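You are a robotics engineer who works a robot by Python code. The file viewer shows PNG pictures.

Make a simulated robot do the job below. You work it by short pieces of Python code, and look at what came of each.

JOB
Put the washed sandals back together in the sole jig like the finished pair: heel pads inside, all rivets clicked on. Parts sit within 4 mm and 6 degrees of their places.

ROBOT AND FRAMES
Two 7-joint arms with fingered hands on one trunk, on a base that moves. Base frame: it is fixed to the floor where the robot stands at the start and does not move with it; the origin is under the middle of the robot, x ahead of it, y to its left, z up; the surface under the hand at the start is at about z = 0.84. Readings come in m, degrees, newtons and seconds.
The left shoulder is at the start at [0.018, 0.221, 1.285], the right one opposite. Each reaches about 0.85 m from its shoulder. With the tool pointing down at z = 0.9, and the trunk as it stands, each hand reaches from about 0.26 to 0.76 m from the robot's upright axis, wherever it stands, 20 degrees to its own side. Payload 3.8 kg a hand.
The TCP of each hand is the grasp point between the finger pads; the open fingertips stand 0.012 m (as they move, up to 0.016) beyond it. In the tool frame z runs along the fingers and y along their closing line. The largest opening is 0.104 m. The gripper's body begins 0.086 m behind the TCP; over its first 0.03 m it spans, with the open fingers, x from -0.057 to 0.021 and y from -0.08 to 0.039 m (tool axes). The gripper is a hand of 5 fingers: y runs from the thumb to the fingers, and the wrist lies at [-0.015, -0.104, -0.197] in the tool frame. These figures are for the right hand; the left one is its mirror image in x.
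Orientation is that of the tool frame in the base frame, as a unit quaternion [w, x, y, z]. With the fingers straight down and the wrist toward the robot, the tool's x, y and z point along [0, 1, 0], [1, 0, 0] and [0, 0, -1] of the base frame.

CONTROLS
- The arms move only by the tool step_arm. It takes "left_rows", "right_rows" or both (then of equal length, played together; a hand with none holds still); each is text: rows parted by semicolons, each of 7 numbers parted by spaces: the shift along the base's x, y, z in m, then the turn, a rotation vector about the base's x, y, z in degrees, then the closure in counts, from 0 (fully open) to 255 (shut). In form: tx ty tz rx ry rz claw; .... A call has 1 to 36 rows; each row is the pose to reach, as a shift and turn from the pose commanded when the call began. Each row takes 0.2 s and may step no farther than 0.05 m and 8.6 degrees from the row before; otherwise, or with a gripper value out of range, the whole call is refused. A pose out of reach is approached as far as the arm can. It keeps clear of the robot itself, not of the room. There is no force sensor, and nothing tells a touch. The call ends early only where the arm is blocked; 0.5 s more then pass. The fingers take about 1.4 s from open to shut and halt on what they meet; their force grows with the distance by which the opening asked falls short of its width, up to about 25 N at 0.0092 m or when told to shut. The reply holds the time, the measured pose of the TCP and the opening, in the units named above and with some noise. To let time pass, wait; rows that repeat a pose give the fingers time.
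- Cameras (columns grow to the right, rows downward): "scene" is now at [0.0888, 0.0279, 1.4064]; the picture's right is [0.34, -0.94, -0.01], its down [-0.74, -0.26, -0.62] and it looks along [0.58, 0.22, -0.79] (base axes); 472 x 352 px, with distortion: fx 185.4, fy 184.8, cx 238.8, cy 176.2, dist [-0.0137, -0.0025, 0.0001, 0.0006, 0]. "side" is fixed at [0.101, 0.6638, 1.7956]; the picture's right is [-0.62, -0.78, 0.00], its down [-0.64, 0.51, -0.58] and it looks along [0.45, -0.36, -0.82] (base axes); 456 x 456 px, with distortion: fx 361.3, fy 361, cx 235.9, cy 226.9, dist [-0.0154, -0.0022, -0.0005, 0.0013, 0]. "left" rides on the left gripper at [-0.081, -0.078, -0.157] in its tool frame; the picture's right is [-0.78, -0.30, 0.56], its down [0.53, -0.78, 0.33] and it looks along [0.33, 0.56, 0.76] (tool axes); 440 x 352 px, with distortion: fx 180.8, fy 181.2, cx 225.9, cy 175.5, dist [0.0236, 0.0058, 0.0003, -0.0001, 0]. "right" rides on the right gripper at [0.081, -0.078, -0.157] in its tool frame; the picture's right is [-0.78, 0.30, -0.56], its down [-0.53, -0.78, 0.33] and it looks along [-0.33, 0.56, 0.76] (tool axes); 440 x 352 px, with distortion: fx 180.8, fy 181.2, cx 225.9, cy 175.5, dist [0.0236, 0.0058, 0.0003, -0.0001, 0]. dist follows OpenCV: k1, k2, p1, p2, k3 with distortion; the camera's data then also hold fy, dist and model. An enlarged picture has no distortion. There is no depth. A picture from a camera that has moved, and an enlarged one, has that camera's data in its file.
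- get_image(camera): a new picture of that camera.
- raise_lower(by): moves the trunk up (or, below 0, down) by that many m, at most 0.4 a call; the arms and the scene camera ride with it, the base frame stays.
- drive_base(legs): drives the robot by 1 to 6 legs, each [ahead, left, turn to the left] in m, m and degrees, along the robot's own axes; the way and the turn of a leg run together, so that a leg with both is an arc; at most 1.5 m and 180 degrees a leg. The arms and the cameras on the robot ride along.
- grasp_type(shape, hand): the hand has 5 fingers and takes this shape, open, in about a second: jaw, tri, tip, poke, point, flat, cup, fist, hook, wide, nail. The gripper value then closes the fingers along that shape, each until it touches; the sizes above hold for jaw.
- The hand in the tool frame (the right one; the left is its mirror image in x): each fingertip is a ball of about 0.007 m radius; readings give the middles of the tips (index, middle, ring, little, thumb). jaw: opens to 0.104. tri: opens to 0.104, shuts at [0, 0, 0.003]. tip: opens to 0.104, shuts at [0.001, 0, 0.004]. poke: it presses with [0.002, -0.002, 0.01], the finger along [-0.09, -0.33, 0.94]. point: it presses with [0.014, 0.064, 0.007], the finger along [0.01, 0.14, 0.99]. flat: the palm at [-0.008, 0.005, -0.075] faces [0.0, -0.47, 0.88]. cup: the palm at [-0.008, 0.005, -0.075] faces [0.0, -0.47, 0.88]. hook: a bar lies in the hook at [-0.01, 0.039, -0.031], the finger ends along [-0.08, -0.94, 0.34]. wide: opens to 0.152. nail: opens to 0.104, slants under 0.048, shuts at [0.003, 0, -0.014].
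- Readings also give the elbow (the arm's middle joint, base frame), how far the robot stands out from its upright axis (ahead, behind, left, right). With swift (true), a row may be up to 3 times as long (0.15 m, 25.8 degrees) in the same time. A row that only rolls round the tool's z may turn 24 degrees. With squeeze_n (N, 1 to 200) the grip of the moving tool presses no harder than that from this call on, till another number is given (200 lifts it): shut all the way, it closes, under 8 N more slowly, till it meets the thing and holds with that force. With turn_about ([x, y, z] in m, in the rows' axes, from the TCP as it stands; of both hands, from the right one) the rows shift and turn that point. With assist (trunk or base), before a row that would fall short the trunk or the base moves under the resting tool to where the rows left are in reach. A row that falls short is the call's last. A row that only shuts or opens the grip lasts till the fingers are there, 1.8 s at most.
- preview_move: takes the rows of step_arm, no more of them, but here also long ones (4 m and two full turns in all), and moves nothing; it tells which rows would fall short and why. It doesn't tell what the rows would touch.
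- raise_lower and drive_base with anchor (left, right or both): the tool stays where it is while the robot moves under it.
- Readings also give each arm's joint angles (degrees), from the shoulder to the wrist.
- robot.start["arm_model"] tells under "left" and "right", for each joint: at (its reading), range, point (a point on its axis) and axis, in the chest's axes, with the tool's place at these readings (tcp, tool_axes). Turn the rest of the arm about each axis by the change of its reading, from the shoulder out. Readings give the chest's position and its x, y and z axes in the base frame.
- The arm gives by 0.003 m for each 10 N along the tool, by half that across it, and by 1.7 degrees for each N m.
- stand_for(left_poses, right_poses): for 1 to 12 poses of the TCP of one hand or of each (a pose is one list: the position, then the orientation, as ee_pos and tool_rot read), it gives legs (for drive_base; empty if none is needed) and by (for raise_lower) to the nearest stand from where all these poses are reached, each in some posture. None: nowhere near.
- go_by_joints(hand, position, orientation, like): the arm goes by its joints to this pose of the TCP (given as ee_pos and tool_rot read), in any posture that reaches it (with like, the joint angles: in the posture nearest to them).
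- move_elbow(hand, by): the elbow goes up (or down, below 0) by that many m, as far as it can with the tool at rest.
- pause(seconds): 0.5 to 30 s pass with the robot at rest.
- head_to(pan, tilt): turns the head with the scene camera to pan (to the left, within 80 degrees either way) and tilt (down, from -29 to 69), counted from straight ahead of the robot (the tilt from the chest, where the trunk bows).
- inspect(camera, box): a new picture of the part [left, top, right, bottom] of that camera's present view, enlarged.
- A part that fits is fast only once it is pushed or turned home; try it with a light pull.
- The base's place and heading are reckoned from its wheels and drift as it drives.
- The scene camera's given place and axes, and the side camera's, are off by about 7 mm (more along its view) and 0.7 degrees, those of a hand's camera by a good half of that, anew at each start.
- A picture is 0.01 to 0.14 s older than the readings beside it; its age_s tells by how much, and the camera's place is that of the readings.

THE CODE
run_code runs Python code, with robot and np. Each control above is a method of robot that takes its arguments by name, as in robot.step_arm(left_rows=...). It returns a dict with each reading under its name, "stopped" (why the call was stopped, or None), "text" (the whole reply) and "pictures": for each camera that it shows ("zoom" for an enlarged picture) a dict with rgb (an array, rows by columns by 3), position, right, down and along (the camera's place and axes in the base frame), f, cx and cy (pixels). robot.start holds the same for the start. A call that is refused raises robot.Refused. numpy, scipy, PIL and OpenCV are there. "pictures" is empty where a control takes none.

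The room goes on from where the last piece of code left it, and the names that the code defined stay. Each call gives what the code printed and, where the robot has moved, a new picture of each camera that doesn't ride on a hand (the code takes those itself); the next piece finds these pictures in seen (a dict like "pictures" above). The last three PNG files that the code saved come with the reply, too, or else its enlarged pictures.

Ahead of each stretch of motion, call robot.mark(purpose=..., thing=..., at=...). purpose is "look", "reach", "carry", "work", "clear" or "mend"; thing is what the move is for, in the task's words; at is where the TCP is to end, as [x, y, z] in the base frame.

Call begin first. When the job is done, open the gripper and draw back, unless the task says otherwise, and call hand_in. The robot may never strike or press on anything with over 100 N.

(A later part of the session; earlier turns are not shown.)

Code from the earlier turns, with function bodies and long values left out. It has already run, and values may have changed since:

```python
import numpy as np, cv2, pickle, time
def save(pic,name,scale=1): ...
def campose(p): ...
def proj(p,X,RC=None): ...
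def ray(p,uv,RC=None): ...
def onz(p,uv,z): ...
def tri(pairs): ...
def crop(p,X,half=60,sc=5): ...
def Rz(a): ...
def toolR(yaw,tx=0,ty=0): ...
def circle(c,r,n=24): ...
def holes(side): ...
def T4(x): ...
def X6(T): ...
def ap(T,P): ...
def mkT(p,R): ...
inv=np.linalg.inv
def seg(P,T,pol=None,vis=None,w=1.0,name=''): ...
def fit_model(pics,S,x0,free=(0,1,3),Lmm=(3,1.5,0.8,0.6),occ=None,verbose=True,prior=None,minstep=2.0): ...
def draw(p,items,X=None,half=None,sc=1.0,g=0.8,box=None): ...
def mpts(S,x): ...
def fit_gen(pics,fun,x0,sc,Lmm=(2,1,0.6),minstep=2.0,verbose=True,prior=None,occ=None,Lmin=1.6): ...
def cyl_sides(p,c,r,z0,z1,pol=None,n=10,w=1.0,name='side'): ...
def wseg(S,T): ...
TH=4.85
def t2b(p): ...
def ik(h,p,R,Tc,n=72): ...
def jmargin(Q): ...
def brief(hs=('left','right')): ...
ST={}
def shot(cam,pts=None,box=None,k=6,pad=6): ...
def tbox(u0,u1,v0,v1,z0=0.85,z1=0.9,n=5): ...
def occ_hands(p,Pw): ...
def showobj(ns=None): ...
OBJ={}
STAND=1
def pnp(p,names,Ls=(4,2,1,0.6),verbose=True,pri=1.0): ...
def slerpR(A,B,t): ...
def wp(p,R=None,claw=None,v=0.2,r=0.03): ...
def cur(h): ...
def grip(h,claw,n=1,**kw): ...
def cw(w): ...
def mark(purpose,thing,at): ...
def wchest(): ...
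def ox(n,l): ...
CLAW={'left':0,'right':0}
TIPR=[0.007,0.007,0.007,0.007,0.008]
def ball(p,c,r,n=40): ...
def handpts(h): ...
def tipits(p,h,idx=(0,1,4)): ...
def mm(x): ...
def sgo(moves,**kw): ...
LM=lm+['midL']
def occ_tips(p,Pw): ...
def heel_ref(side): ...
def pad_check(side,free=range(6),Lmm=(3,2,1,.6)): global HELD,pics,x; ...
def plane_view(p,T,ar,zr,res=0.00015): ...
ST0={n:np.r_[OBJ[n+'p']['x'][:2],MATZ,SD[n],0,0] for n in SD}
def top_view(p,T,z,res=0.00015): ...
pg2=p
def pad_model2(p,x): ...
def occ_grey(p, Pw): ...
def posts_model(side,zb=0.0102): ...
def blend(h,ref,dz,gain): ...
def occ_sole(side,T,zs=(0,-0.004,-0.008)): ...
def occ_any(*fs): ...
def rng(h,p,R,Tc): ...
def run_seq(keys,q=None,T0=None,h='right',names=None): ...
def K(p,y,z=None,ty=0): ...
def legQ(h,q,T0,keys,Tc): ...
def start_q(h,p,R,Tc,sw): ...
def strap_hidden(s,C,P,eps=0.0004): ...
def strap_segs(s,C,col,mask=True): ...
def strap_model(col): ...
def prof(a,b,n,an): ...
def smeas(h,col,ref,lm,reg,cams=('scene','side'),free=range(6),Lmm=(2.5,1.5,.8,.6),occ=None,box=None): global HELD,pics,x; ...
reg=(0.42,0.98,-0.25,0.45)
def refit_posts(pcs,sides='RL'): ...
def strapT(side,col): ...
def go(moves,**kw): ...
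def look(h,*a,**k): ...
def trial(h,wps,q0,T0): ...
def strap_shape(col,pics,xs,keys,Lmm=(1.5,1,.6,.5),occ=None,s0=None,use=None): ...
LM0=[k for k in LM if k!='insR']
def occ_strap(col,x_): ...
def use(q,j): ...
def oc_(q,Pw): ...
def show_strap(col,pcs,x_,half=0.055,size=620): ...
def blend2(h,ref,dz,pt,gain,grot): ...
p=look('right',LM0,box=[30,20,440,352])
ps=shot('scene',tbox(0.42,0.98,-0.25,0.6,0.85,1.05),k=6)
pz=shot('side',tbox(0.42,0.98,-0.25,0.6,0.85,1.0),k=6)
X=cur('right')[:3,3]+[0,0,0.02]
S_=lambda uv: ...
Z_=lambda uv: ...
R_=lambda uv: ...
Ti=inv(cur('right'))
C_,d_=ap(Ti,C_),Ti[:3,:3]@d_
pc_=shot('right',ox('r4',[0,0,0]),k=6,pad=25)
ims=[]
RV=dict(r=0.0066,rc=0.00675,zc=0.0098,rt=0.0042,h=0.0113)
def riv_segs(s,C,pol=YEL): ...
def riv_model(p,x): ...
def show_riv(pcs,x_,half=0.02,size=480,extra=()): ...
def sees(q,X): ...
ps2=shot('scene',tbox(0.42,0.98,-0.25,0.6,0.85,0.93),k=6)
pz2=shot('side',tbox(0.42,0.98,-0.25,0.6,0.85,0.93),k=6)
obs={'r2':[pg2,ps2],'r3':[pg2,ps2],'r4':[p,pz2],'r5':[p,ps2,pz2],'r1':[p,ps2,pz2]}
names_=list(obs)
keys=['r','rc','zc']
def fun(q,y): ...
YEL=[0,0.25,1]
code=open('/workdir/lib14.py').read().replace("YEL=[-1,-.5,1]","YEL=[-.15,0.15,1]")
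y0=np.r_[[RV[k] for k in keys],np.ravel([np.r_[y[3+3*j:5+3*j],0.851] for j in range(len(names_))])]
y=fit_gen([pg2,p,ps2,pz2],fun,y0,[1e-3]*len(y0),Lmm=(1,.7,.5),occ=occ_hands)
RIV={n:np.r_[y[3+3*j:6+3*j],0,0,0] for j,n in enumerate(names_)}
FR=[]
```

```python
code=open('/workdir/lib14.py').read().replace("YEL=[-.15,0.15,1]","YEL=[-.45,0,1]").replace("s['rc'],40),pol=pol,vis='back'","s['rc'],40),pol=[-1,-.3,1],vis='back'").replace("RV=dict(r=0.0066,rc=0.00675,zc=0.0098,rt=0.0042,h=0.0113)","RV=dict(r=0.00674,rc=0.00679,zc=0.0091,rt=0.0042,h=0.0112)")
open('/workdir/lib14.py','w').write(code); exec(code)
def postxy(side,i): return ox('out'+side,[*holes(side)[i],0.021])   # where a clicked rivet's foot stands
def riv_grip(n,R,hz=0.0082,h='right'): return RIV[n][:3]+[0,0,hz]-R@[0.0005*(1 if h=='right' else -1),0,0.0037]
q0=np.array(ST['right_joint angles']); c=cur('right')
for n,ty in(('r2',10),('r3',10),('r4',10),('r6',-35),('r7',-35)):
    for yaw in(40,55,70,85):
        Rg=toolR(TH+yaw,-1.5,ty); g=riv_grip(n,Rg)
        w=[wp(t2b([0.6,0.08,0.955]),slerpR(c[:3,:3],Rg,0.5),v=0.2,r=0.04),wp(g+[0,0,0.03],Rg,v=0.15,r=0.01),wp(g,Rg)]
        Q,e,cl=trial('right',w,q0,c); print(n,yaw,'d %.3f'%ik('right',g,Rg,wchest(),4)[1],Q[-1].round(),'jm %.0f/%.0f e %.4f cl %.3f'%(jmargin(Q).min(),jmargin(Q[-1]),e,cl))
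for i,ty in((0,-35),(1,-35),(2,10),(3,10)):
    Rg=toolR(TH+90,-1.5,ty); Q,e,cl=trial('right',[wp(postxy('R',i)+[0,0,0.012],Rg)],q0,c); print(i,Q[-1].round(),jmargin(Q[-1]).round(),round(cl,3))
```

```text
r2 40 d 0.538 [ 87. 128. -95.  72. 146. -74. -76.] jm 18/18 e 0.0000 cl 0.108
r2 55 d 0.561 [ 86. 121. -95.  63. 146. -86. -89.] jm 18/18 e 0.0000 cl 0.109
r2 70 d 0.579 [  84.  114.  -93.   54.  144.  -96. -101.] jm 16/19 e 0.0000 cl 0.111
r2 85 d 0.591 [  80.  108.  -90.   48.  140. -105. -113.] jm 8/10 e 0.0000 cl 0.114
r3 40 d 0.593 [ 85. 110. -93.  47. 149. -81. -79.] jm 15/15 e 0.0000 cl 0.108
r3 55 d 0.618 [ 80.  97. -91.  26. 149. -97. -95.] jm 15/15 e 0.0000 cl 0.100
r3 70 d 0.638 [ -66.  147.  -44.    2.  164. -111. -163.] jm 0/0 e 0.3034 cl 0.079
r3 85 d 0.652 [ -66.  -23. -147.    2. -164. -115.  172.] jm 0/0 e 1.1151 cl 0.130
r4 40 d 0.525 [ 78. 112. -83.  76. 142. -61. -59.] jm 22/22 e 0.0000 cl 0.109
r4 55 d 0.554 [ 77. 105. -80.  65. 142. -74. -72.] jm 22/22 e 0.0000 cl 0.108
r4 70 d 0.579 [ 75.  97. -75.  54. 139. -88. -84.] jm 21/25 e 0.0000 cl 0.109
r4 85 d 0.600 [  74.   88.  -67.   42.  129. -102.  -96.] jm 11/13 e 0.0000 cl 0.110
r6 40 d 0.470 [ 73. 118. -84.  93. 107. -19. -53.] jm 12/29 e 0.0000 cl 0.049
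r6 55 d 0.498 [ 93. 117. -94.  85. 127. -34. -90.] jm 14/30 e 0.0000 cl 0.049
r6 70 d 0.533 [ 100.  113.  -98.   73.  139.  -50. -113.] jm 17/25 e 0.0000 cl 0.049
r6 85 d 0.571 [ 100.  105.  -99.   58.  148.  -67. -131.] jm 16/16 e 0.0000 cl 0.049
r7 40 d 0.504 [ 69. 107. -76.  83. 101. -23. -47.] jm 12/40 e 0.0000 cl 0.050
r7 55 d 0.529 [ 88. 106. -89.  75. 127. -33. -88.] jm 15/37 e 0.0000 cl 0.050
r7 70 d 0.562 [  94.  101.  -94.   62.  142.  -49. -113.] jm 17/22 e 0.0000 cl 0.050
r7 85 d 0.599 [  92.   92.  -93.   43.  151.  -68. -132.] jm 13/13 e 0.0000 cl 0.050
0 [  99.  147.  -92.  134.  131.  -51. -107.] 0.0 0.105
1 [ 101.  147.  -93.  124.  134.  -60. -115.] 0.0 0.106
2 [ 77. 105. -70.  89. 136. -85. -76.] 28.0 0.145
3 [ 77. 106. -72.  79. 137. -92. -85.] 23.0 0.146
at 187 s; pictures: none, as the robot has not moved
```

```python
n='r2'; Rg=toolR(TH+55,-1.5,10); g=riv_grip(n,Rg); c=cur('right')
mv={'right':[wp(t2b([0.59,0.07,0.96]),slerpR(c[:3,:3],Rg,0.55),claw=cw(0.05),v=0.2,r=0.04),wp(g+[0,0,0.04],Rg,claw=cw(0.032),v=0.17,r=0.015),wp(g+[0,0,0.014],Rg,v=0.07)]}
mark('reach','rivet',g)
sgo(mv,hold=1)
print(np.array(ST['right_fingertips'])*1000)
def gather_pics(h,lm,reg,cams=('scene','side'),box=None,k=5):
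    pcs=[look(h,lm,box=box or ([30,20,380,340] if h=='right' else [60,20,410,340]),k=k)]
    for c_ in cams: q=shot(c_,tbox(*reg),k=6); pnp(q,lm); pcs.append(q)
    return pcs
pics=gather_pics('right',LM0,reg)
x=fit_model(pics[:1],riv_model,RIV[n],free=(0,1),occ=occ_tips,Lmm=(3,1.5,1,.6)); print(mm(x-RIV[n]))
print(((handpts('right')[[0,4]]-x[:3])@Rz(TH+55)*1000).round(1))
save(np.hstack([draw(pics[0],tipits(pics[0],'right',(0,4))+[(mpts(riv_model(pics[0],x),x),(255,0,255))],X=x[:3]+[0,0,0.01],half=300,sc=1.2),draw(pics[1],tipits(pics[1],'right',(0,4)),X=x[:3]+[0,0,0.02],half=150,sc=2.4)]),'a.png')
```

```text
sim right 11 rows q [ 86. 122. -92.  63. 145. -87. -87.] sw 96 cl min 0.118 end 0.118 jm min 19 end 19 d 0.560
right 12 rows; off [-1.6  1.5 -1. ] [ 0.14 -0.06  0.07]
right p [553.7   7.6 876.4] ypr [59.1  -1.57  9.97] w 34.2 tip q [ 87. 122. -92.  64. 143. -88. -86.] E [0.267 0.035 1.115] cl 0.110
t 189.6 base [0.0391, 0.4929, 33.4] chest [0.0671, 0.5107, 1.0906] out [0.56, 0.345, 0.34, 0.836]
[[  0.5  22.7   3.6]
 [ -9.3  -4.3 -47. ]
 [-25.   -6.1 -55.4]
 [-35.3  -7.9 -62.1]
 [  0.2 -23.4   3.1]]
pnp right [0.03 0.03 0.04] [0.09 0.79 1.22] n 198 in 188 med 0.22
right true [557.82  17.95 877.68] [59.86 -1.62  9.98]
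pnp scene [-0.    0.03  0.  ] [ 0.22 -0.85 -0.08] n 678 in 675 med 0.19
pnp side [-0.01 -0.    0.01] [ 0.08 -0.11 -0.05] n 775 in 767 med 0.15
[559.    18.11 851.02   0.     0.     0.  ] right n=66 in=55 med=0.44
[0.15 0.5  0.   0.   0.   0.  ]
[[ 22.1   2.   23.8]
 [-24.    1.7  23. ]]
at 190 s; pictures: scene, side, a.png
```

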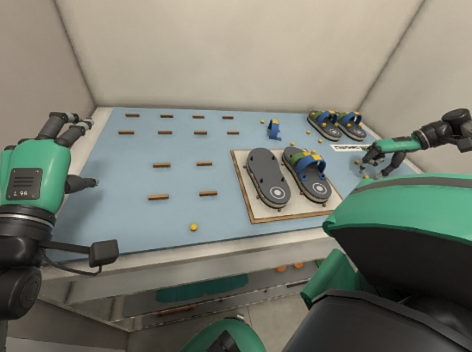

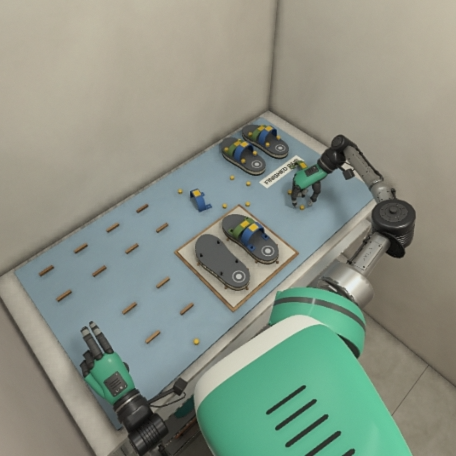

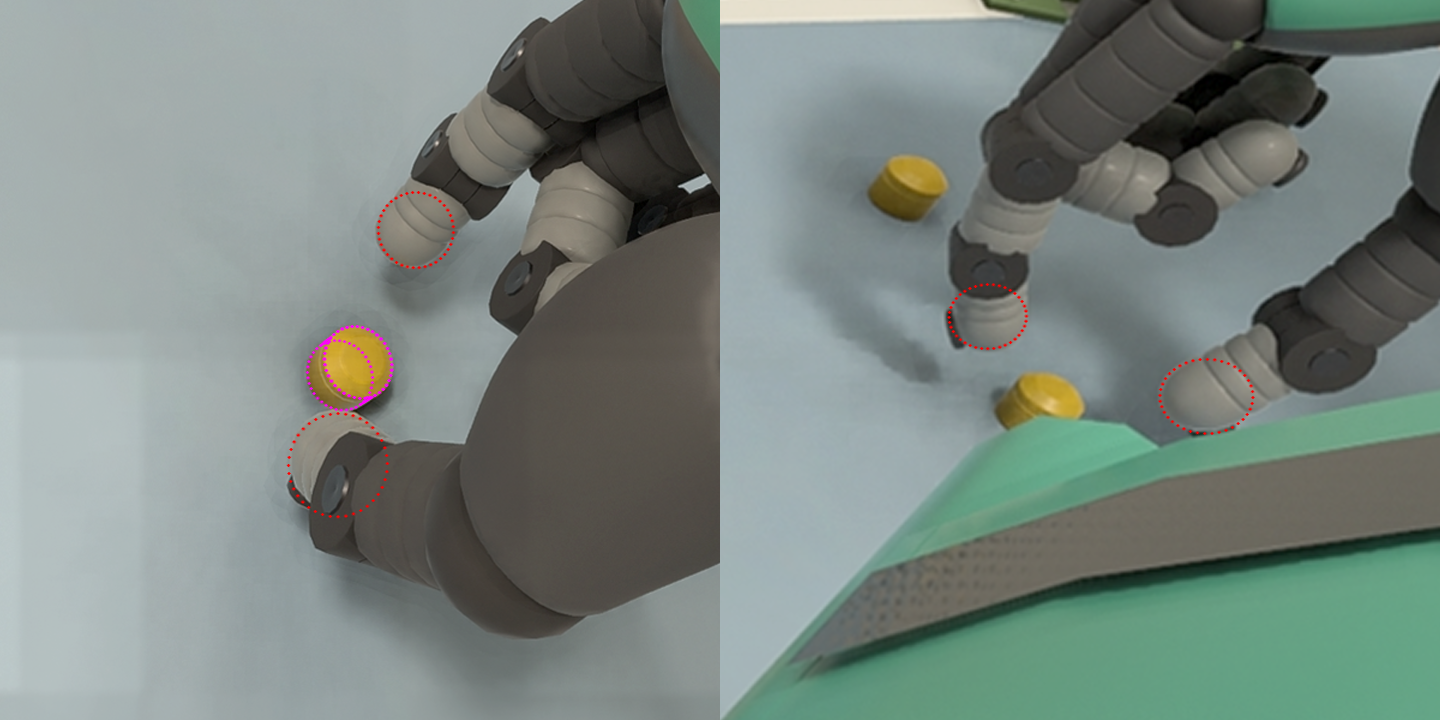

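```python
RIV[n]=x.copy()
def tipmid(h): t=np.array(ST[h+'_fingertips']); return (t[0]+t[4])/2
def riv_tips(h,x_):
    c=cur(h); e=c[:3,1].copy(); e[2]=0; e/=np.linalg.norm(e); B=np.stack([np.cross([0,0,1],e),e,[0,0,1]],1)
    t=(handpts(h)[[0,4]]-x_[:3])@B; print('tips from rivet (across, along pinch, up)',(t*1000).round(1).tolist()); return t
g=x[:3]+[0,0,0.0082]-Rg@[0.0005,0,0.0037]
sgo({'right':[wp(g+[0,0,0.006],Rg,v=0.04,r=0.003),wp(g,Rg,v=0.03)]},hold=1)
p=look('right',LM0,box=[30,20,380,340]); x=fit_model([p],riv_model,x,free=(0,1),occ=occ_tips,Lmm=(2,1,.6)); t=riv_tips('right',x)
save(draw(p,tipits(p,'right',(0,4))+[(mpts(riv_model(p,x),x),(255,0,255))],X=x[:3]+[0,0,0.01],half=250,sc=1.5),'a.png')
```

```text
sim right 5 rows q [ 89. 121. -95.  63. 144. -86. -88.] sw 95 cl min 0.109 end 0.109 jm min 20 end 20 d 0.560
right 6 rows; off [ 0.4 -0.3  3.5] [-0.06 -0.17 -0.06]
right p [556.2   6.7 865. ] ypr [59.03 -1.48  9.82] w 32.1 tip q [ 88. 122. -94.  63. 143. -86. -87.] E [0.269 0.035 1.108] cl 0.111
t 191.2 base [0.0391, 0.4929, 33.4] chest [0.0666, 0.5111, 1.0906] out [0.56, 0.345, 0.34, 0.835]
pnp right [ 0.02 -0.08 -0.02] [-0.59  1.36  0.24] n 157 in 148 med 0.22
right true [559.34  17.75 865.16] [59.88 -1.46  9.88]
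[559.22  17.97 851.02   0.     0.     0.  ] right n=67 in=56 med=0.47
tips from rivet (across, along pinch, up) [[1.5, 22.4, 10.3], [0.5, -23.4, 10.5]]
at 191 s; pictures: scene, side, a.png
```

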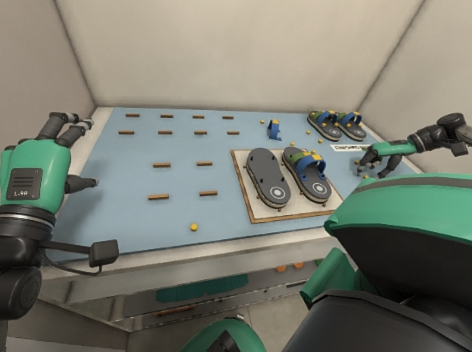

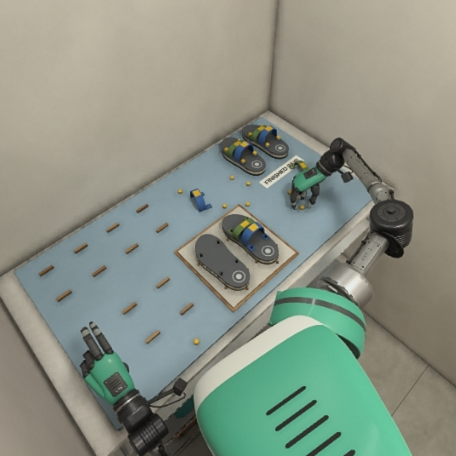

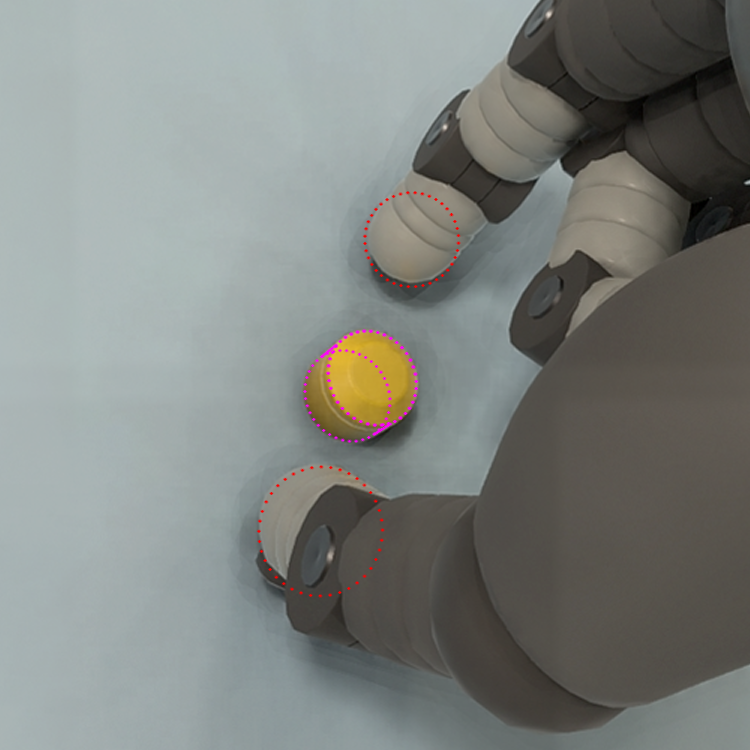

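```python
c=cur('right'); d=x[:3]+[0,0,0.0086]-handpts('right')[[0,4]].mean(0); d[:2]*=0.7
go({'right':[wp(c[:3,3]+d,c[:3,:3],v=0.02)]})
p=look('right',LM0,box=[30,20,380,340]); x=fit_model([p],riv_model,x,free=(0,1),occ=occ_tips,Lmm=(2,1,.6)); t=riv_tips('right',x)
assert t[:,2].mean()<0.0094
grip('right',255,squeeze_n=15)
p=look('right',LM0,box=[30,20,380,340]); x=fit_model([p],riv_model,x,free=(0,1),occ=occ_tips,Lmm=(3,2,1,.6)); t=riv_tips('right',x)
save(draw(p,tipits(p,'right',(0,4))+[(mpts(riv_model(p,x),x),(255,0,255))],X=x[:3]+[0,0,0.01],half=200,sc=2),'a.png')
```

```text
right 2 rows; off [-1.1  0.4  1. ] [-0.06  0.03  0.09]
right p [555.9   7.1 864.2] ypr [59.12 -1.42  9.81] w 34.3 tip q [ 88. 121. -94.  63. 143. -86. -87.] E [0.267 0.037 1.108] cl 0.111
t 192.1 base [0.0391, 0.4929, 33.4] chest [0.0665, 0.5112, 1.0906] out [0.56, 0.345, 0.34, 0.836]
pnp right [-0.   -0.03  0.09] [0.59 1.35 0.35] n 153 in 142 med 0.21
right true [560.24  18.01 864.5 ] [59.85 -1.42  9.89]
[559.07  18.06 851.02   0.     0.     0.  ] right n=68 in=56 med=0.45
tips from rivet (across, along pinch, up) [[0.6, 23.1, 9.7], [0.4, -22.7, 10.4]]
Traceback (most recent call last):
  File "code155", line 4, in <module>
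    assert t[:,2].mean()<0.0094
           ^^^^^^^^^^^^^^^^^^^^
AssertionError
at 192 s; pictures: scene, side, 3998_zoom.png, 3999_zoom.png, 4000_zoom.png
```

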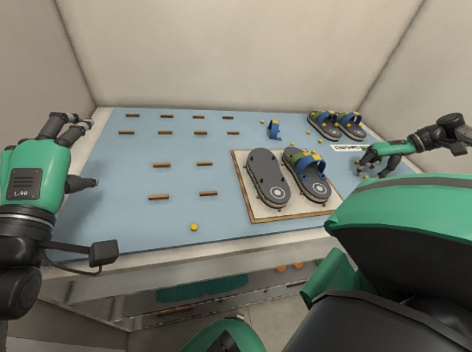

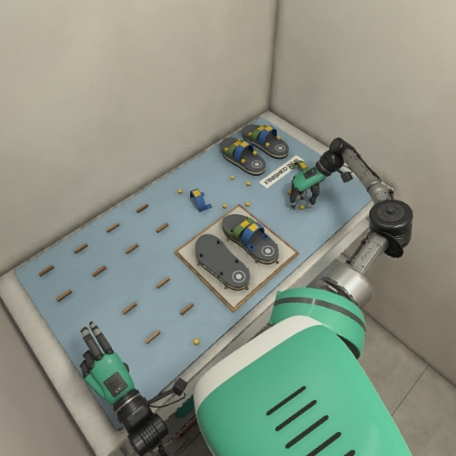

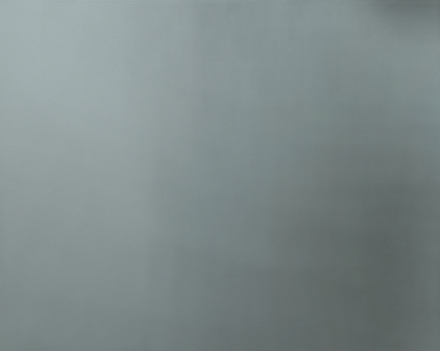

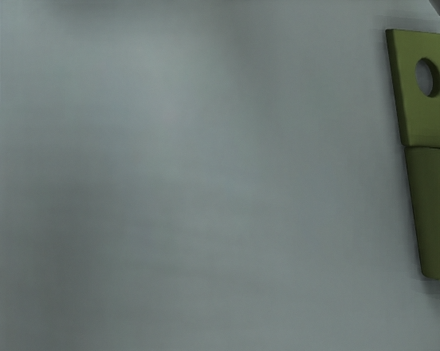

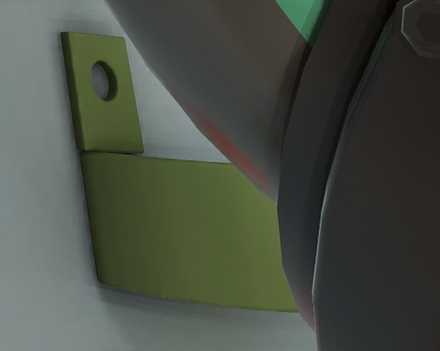

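```python
ps=shot('scene',tbox(*reg),k=6); pnp(ps,LM0); pz=shot('side',tbox(*reg),k=6); pnp(pz,LM0)
X=x[:3]+[0,0,0.01]; th_=handpts('right')[4]
print(np.array(ST['right_fingertips'])*1000)
save(np.hstack([draw(p,[],X=th_,half=130,sc=2.5,g=0.6),draw(ps,tipits(ps,'right',(0,4)),X=X,half=110,sc=650/220,g=0.7),draw(pz,tipits(pz,'right',(0,4)),X=X,half=100,sc=3.25,g=0.7)]),'a.png')
```

```text
pnp scene [0.   0.03 0.  ] [ 0.29 -0.78 -0.08] n 679 in 674 med 0.18
pnp side [-0.01  0.    0.01] [ 0.09 -0.1  -0.03] n 781 in 774 med 0.15
[[  0.9  22.4   4.6]
 [ -9.3  -4.3 -47. ]
 [-25.   -6.1 -55.4]
 [-35.3  -7.9 -62.1]
 [  1.  -23.3   2.7]]
at 192 s; pictures: a.png
```

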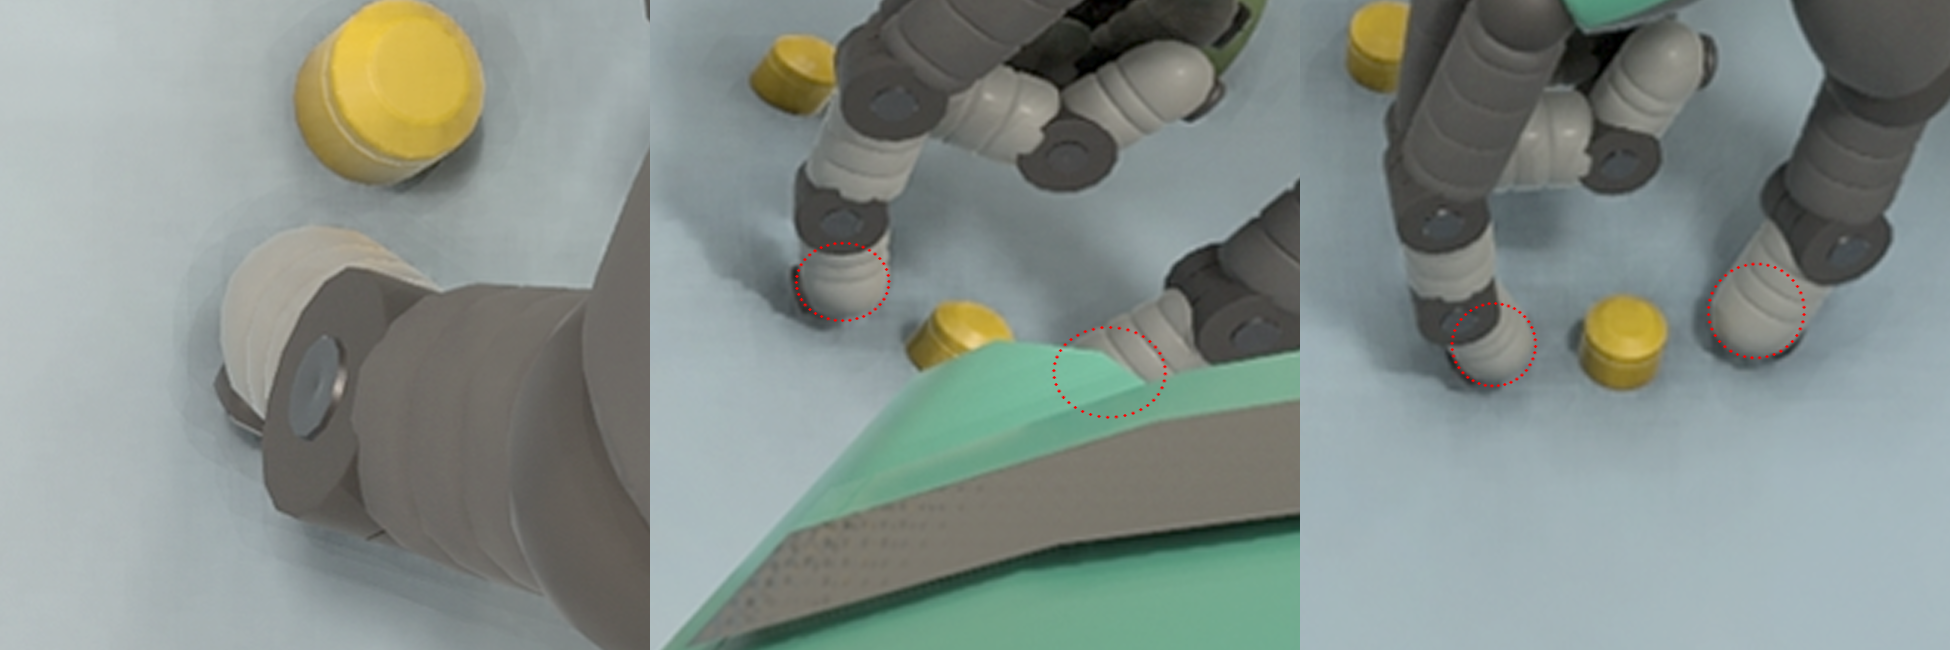

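```python
c=cur('right')
go({'right':[wp(c[:3,3]-[0,0,0.0018],c[:3,:3],v=0.02)]})
p=look('right',LM0,box=[30,20,380,340]); x=fit_model([p],riv_model,x,free=(0,1),occ=occ_tips,Lmm=(2,1,.6)); t=riv_tips('right',x)
save(draw(p,tipits(p,'right',(0,4))+[(mpts(riv_model(p,x),x),(255,0,255))],X=x[:3]+[0,0,0.01],half=200,sc=2),'a.png')
if t[:,2].mean()<0.0094:
    grip('right',255,squeeze_n=15)
    p=look('right',LM0,box=[30,20,380,340]); x=fit_model([p],riv_model,x,free=(0,1),occ=occ_tips,Lmm=(3,2,1,.6)); t=riv_tips('right',x)
    save(draw(p,tipits(p,'right',(0,4))+[(mpts(riv_model(p,x),x),(255,0,255))],X=x[:3]+[0,0,0.01],half=200,sc=2),'b.png')
```

```text
right 2 rows; off [-0.8 -0.4  1.8] [-0.14  0.17 -0.12]
right p [555.1   6.7 864.3] ypr [58.98 -1.21  9.89] w 32.2 tip q [ 88. 121. -94.  63. 143. -86. -88.] E [0.271 0.038 1.109] cl 0.110
t 192.8 base [0.0391, 0.4929, 33.4] chest [0.0665, 0.511, 1.0905] out [0.559, 0.345, 0.34, 0.836]
pnp right [0.06 0.07 0.02] [0.97 0.78 0.53] n 153 in 147 med 0.24
right true [560.19  17.17 864.94] [59.75 -1.3   9.86]
[559.09  18.02 851.02   0.     0.     0.  ] right n=69 in=50 med=0.49
tips from rivet (across, along pinch, up) [[0.3, 22.3, 10.0], [-0.3, -23.4, 10.8]]
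at 193 s; pictures: scene, side, a.png
```

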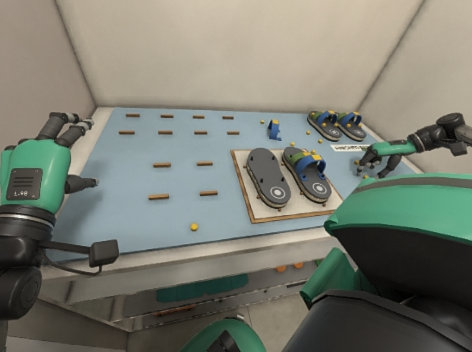

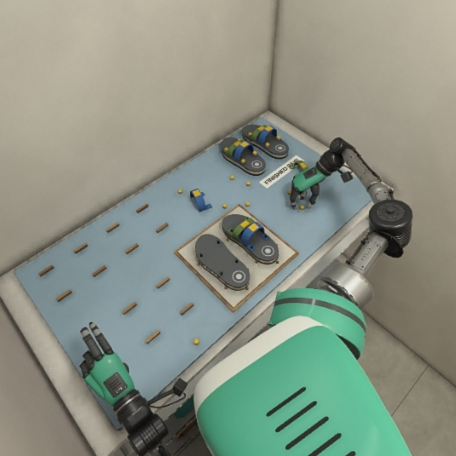

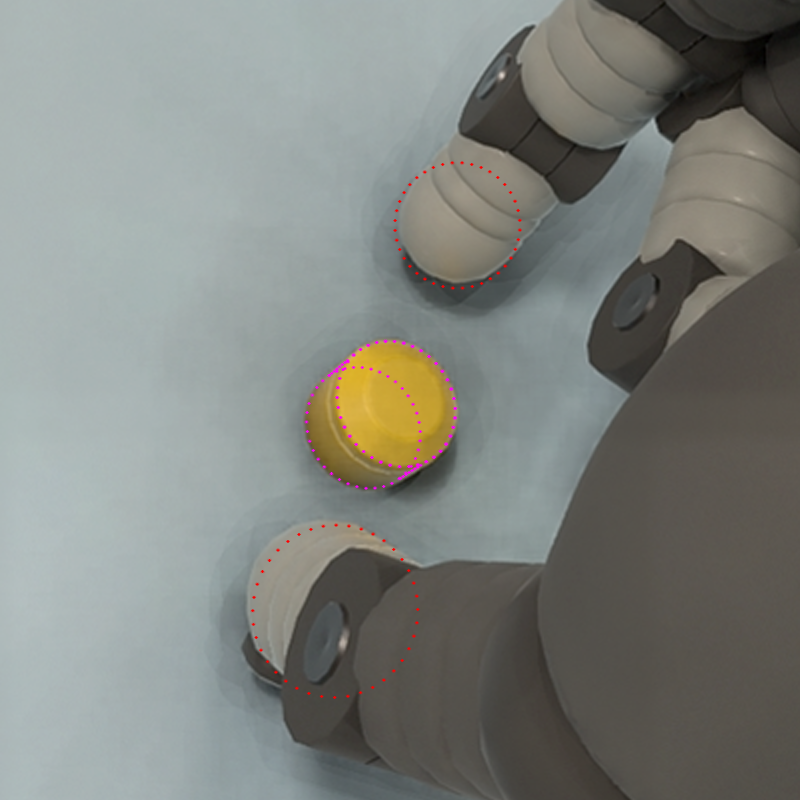

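```python
c=cur('right')
go({'right':[wp(c[:3,3]+[0,0,0.004],c[:3,:3],v=0.02)]})
p=look('right',LM0,box=[30,20,380,340]); x=fit_model([p],riv_model,x,free=(0,1),occ=occ_tips,Lmm=(2,1,.6)); t=riv_tips('right',x)
save(draw(p,tipits(p,'right',(0,4))+[(mpts(riv_model(p,x),x),(255,0,255))],X=x[:3]+[0,0,0.01],half=200,sc=2),'a.png')
```

```text
right 3 rows; off [ 2.3 -0.  -4.9] [ 0.09 -0.06 -0.01]
right p [557.4   6.6 863.3] ypr [58.97 -1.32  9.88] w 33.4 tip q [ 88. 121. -94.  63. 143. -86. -87.] E [0.272 0.039 1.112] cl 0.111
t 193.7 base [0.0392, 0.4929, 33.4] chest [0.0686, 0.5104, 1.0895] out [0.56, 0.345, 0.34, 0.837]
pnp right [ 0.1  -0.02  0.02] [-0.34  1.49  1.41] n 153 in 146 med 0.22
right true [560.92  18.03 864.8 ] [59.81 -1.4   9.94]
[558.75  18.18 851.02   0.     0.     0.  ] right n=68 in=57 med=0.37
tips from rivet (across, along pinch, up) [[-0.3, 23.5, 9.9], [-3.7, -23.9, 9.6]]
at 194 s; pictures: scene, side, a.png
```

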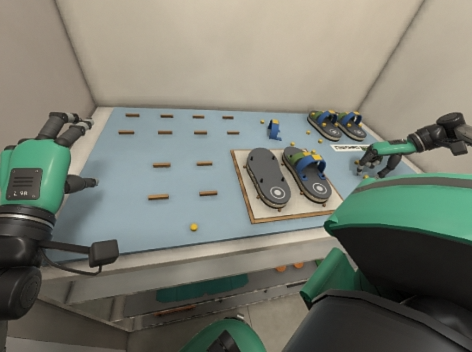

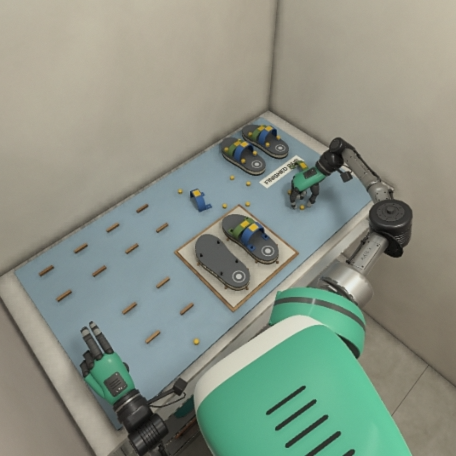

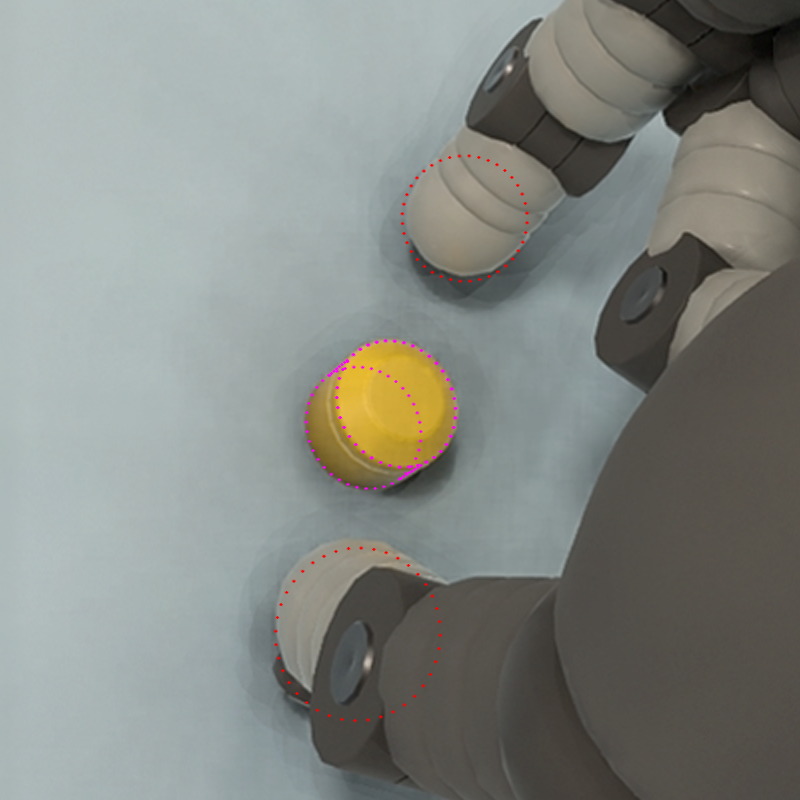

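```python
print(np.array(ST['right_fingertips'])[[0,4]]*1000)
c=cur('right')
go({'right':[wp(c[:3,3]+[0,0,0.002],c[:3,:3],v=0.02)]})
print(np.array(ST['right_fingertips'])[[0,4]]*1000)
p=look('right',LM0,box=[30,20,380,340]); x=fit_model([p],riv_model,x,free=(0,1),occ=occ_tips,Lmm=(2,1,.6)); t=riv_tips('right',x)
save(draw(p,tipits(p,'right',(0,4))+[(mpts(riv_model(p,x),x),(255,0,255))],X=x[:3]+[0,0,0.01],half=200,sc=2),'a.png')
```

```text
[[  0.9  22.4   4.6]
 [ -2.3 -25.    3.2]]
right 2 rows; off [ 1.1 -0.3  0.5] [0.07 0.05 0.11]
right p [558.5   6.3 865.8] ypr [59.09 -1.36  9.95] w 33.9 tip q [ 88. 121. -94.  63. 143. -86. -87.] E [0.272 0.039 1.112] cl 0.110
t 194.4 base [0.0392, 0.4929, 33.4] chest [0.0687, 0.5103, 1.0896] out [0.56, 0.345, 0.34, 0.837]
[[  0.9  22.4   4.6]
 [ -0.5 -24.1   3.5]]
pnp right [-0.01 -0.05  0.02] [-0.45  1.64  0.43] n 155 in 144 med 0.25
right true [561.77  17.56 866.16] [59.88 -1.33 10.  ]
[559.36  17.96 851.02   0.     0.     0.  ] right n=68 in=49 med=0.50
tips from rivet (across, along pinch, up) [[-0.6, 23.4, 11.3], [-2.2, -23.1, 11.0]]
at 194 s; pictures: scene, side, a.png
```

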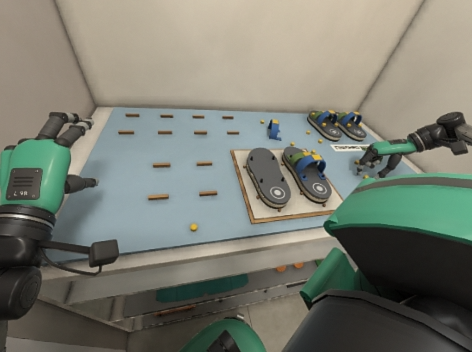

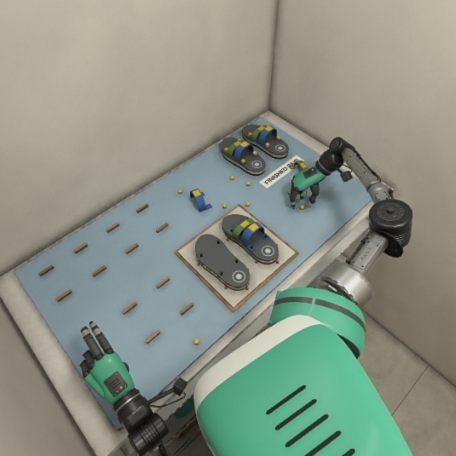

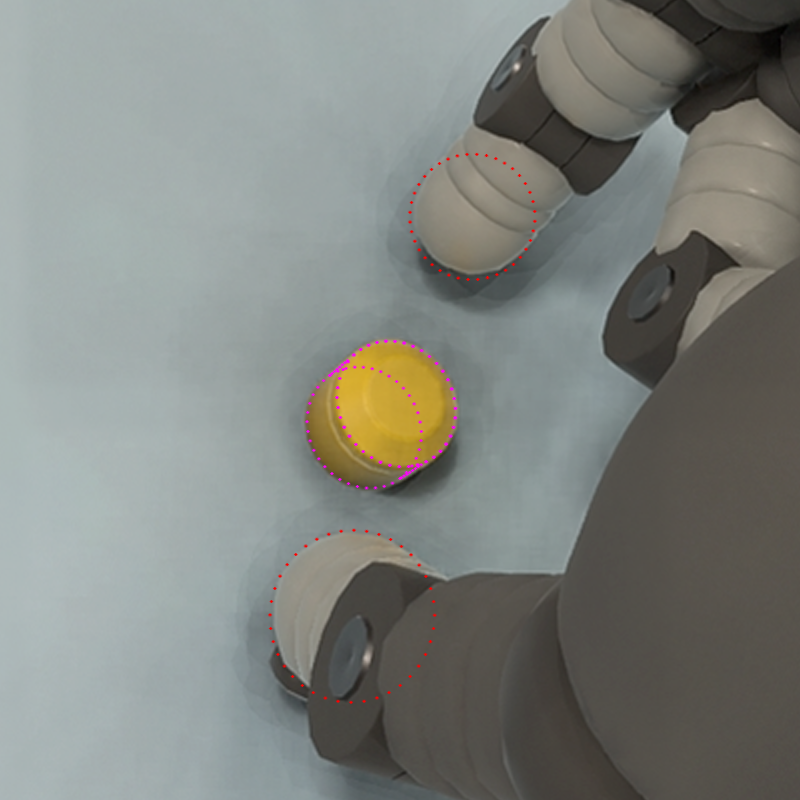

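```python
c=cur('right'); d=x[:3]+[0,0,0.010]-handpts('right')[[0,4]].mean(0); d[:2]*=0.8
go({'right':[wp(c[:3,3]+d,c[:3,:3],v=0.02)]})
p=look('right',LM0,box=[30,20,380,340]); x=fit_model([p],riv_model,x,free=(0,1),occ=occ_tips,Lmm=(2,1,.6)); t=riv_tips('right',x)
assert t[:,2].mean()<0.0109 and abs(t[:,0].mean())<0.0016
grip('right',255,squeeze_n=10)
p=look('right',LM0,box=[30,20,380,340]); x=fit_model([p],riv_model,x,free=(0,1),occ=occ_tips,Lmm=(3,2,1,.6)); t=riv_tips('right',x)
pz=shot('side',tbox(*reg),k=6); pnp(pz,LM0)
save(np.hstack([draw(p,tipits(p,'right',(0,4))+[(mpts(riv_model(p,x),x),(255,0,255))],X=x[:3]+[0,0,0.01],half=200,sc=2),draw(pz,[],X=x[:3]+[0,0,0.01],half=80,sc=5)]),'a.png')
```

```text
right 2 rows; off [-2.  -0.2 -0.6] [-0.06  0.01 -0.09]
right p [555.5   6.6 864.1] ypr [59.   -1.31  9.93] w 33.8 tip q [ 88. 122. -94.  64. 143. -86. -87.] E [0.269 0.032 1.11 ] cl 0.111
t 195.1 base [0.0391, 0.4929, 33.4] chest [0.0687, 0.5103, 1.0896] out [0.56, 0.345, 0.34, 0.836]
pnp right [0.08 0.   0.02] [0.31 1.56 1.14] n 156 in 145 med 0.24
right true [559.76  17.97 865.27] [59.81 -1.38  9.96]
[558.85  18.12 851.02   0.     0.     0.  ] right n=67 in=57 med=0.41
tips from rivet (across, along pinch, up) [[0.8, 22.8, 10.4], [-0.0, -23.7, 10.6]]
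right w 10.8 [[1.5, 12.0, 4.2], [-9.0, -2.5, -51.8], [-24.5, -7.4, -60.5], [-35.8, -7.5, -65.8], [-0.4, -10.0, 1.5]]
pnp right [0.02 0.   0.06] [0.61 0.73 0.28] n 157 in 147 med 0.21
right true [559.59  18.13 866.49] [59.81 -1.4   9.92]
[560.42  19.55 851.02   0.     0.     0.  ] right n=22 in=14 med=0.46
tips from rivet (across, along pinch, up) [[2.2, 10.4, 11.9], [-0.1, -11.6, 13.7]]
pnp side [-0.01  0.    0.01] [ 0.09 -0.09 -0.04] n 781 in 773 med 0.15
at 197 s; pictures: scene, side, a.png
```

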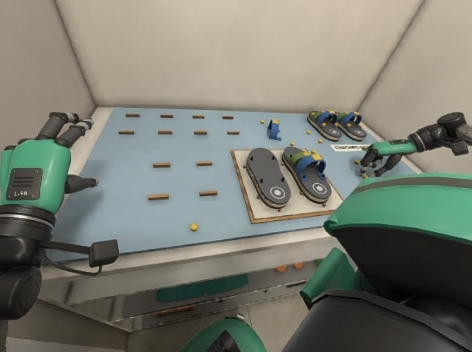

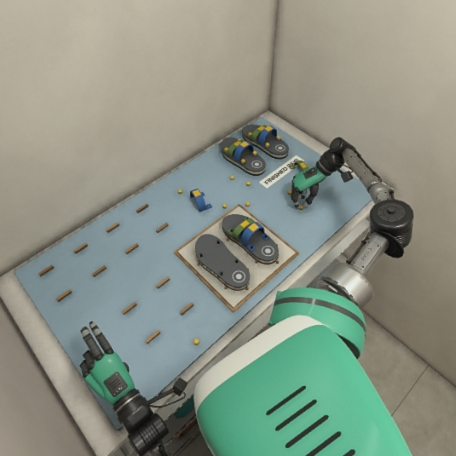

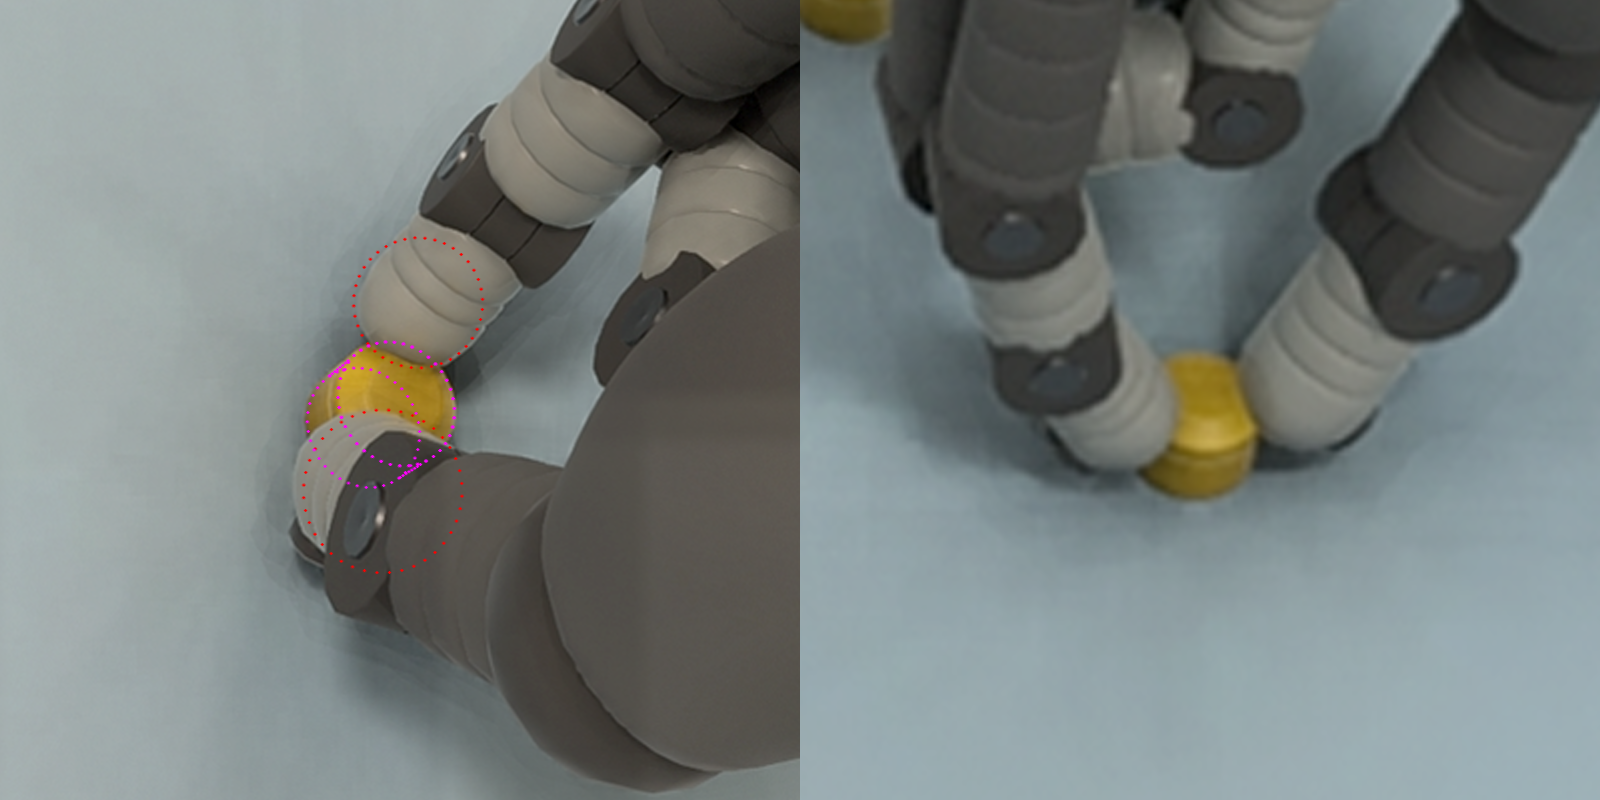

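```python
ps=shot('scene',tbox(*reg),k=6); pnp(ps,LM0)
p6=shot('right',x[:3],k=6,pad=45); p6['Rc'],p6['Cc']=p['Rc'],p['Cc']
def ball_arc(q,c,r,dirv,arc):
    v=c-campose(q)[1]; v/=np.linalg.norm(v); e1=dirv-v*(v@dirv); e1/=np.linalg.norm(e1); e2=np.cross(v,e1); a=np.radians(np.linspace(*arc,30))[:,None]
    return seg(c+r*(np.cos(a)*e1+np.sin(a)*e2),-np.sin(a)*e1+np.cos(a)*e2)
c=cur('right'); its=[]; TP=[]
for i,sg in((0,-1),(4,1)):
    dirv=c[:3,:3]@np.array([0,sg*0.6,0.8]); c0=handpts('right')[i]
    yy=fit_gen([p6,pz],lambda q,y:[ball_arc(q,y[:3],y[3],dirv,(-80,80))],np.r_[c0,TIPR[i]],[1e-3]*4,Lmm=(1.5,1,.6),minstep=1.0,prior=[.003,.003,.003,.0005])
    TP.append(yy); print(i,'tool',(ap(inv(c),yy[:3])*1000).round(1),'height',((yy[2]-0.85102)*1000).round(1),'r',yy[3])
xr=fit_model([p6,pz],riv_model,x,free=(0,1,2),occ=occ_tips,Lmm=(1.5,1,.6))
X=x[:3]+[0,0,0.008]
save(np.hstack([draw(q,[(ball(q,t_[:3],t_[3]),(0,255,0)) for t_ in TP]+[(mpts(riv_model(q,xr),xr),(255,0,255))],X=X,half=h_,sc=320/h_,g=0.7) for q,h_ in((p6,190),(pz,65),(ps,75))]),'a.png')
```

```text
pnp scene [ 0.    0.03 -0.  ] [ 0.25 -0.83 -0.08] n 680 in 676 med 0.19
[564.03  29.35 863.7    6.81] right 13/30 1.03 | side 30/30 0.14
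0 tool [ 1.3 11.9  3.3] height 12.7 r 0.006811067597454973
[553.47  10.19 864.     7.64] right 21/30 0.38 | side 23/30 0.41
4 tool [  0.9 -10.    2.4] height 13.0 r 0.007644340370094723
[560.15  19.48 851.72   0.     0.     0.  ] right n=23 in=13 med=0.39 | side n=29 in=25 med=0.26
at 197 s; pictures: a.png
```

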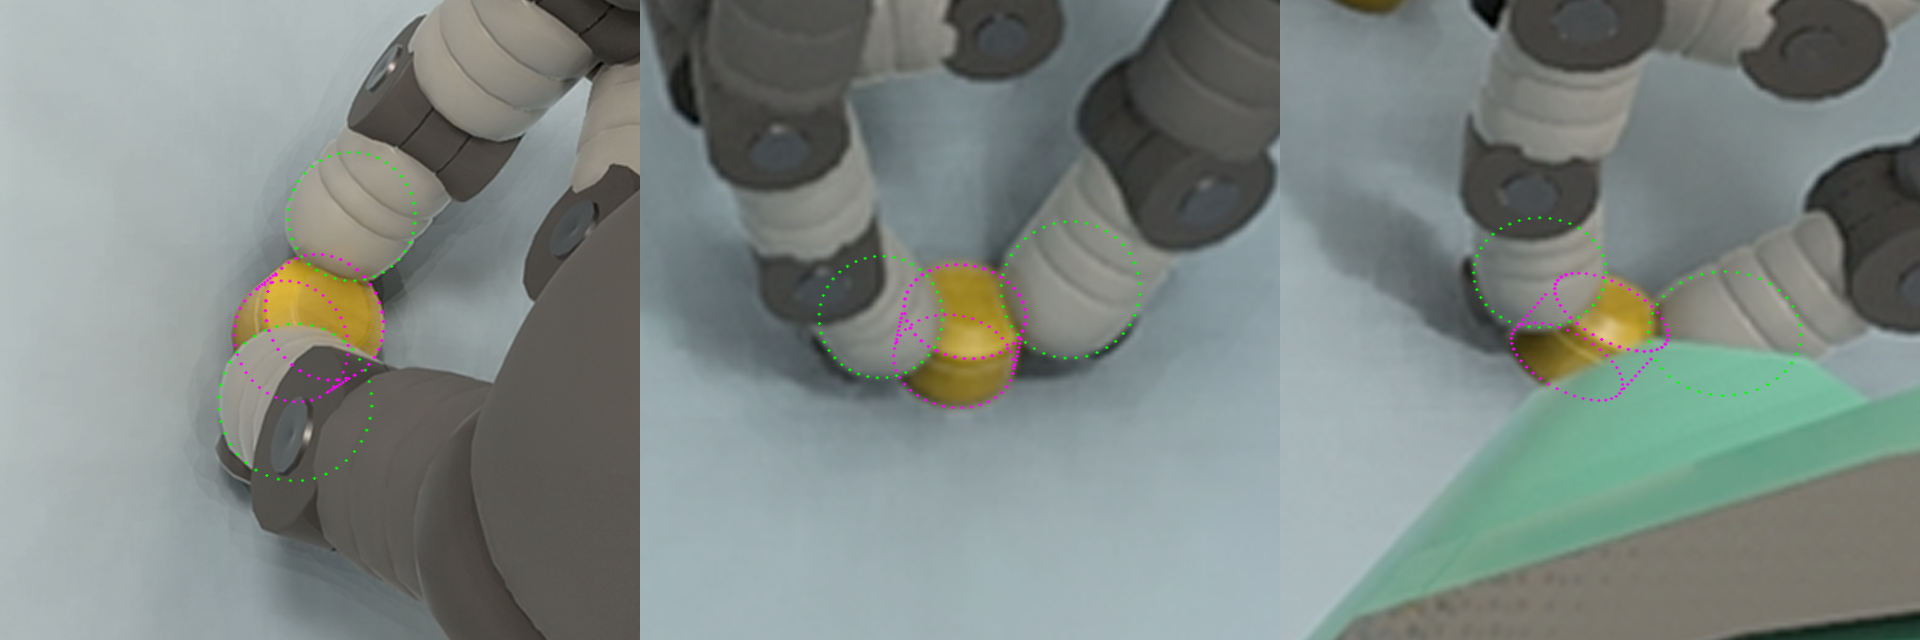

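```python
HELD=inv(cur('right'))@T4(x); x_before=x.copy()
c=cur('right'); mark('carry','rivet',postxy('R',2)+[0,0,0.016])
go({'right':[wp(c[:3,3]+[0,0,0.006],c[:3,:3],v=0.012)]},squeeze_n=5)
print(np.array(ST['right_fingertips'])[[0,4]]*1000)
p=look('right',LM0,box=[30,20,380,340]); pz=shot('side',tbox(*reg),k=6); pnp(pz,LM0); ps=shot('scene',tbox(*reg),k=6); pnp(ps,LM0)
xr=fit_model([p,pz],riv_model,X6(cur('right')@HELD),free=(0,1,2),occ=occ_tips,Lmm=(3,2,1,.6)); print(mm(xr-x_before))
X=x[:3]+[0,0,0.01]
save(np.hstack([draw(q,[(mpts(riv_model(q,xr),xr),(255,0,255))],X=X,half=h_,sc=320/h_,g=0.7) for q,h_ in((p,160),(pz,65),(ps,75))]),'a.png')
```

```text
right 5 rows; off [ 0.7 -1.7 -2. ] [-0.05  0.08 -0.07]
right p [555.8   6.  870.3] ypr [58.98 -1.3   9.92] w 11.6 tip q [ 86. 122. -93.  64. 145. -86. -87.] E [0.269 0.035 1.12 ] cl 0.110
t 198.3 base [0.0392, 0.4929, 33.4] chest [0.0686, 0.5096, 1.0873] out [0.56, 0.345, 0.34, 0.836]
[[ 0.6 10.5  3.5]
 [-0.2 -9.1  2.3]]
pnp right [ 0.05 -0.01  0.  ] [0.28 1.95 0.74] n 171 in 165 med 0.31
right true [560.01  17.73 871.02] [59.8  -1.34  9.95]
pnp side [-0.01  0.    0.01] [ 0.08 -0.1  -0.05] n 777 in 770 med 0.15
pnp scene [0.01 0.02 0.  ] [ 0.16 -0.76 -0.06] n 679 in 676 med 0.19
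[560.63  19.61 854.97  -0.01  -0.04   0.06] right n=17 in=8 med=0.81 | side n=24 in=20 med=0.25
[ 0.21  0.06  3.95 -0.01 -0.04  0.06]
at 198 s; pictures: scene, side, a.png
```

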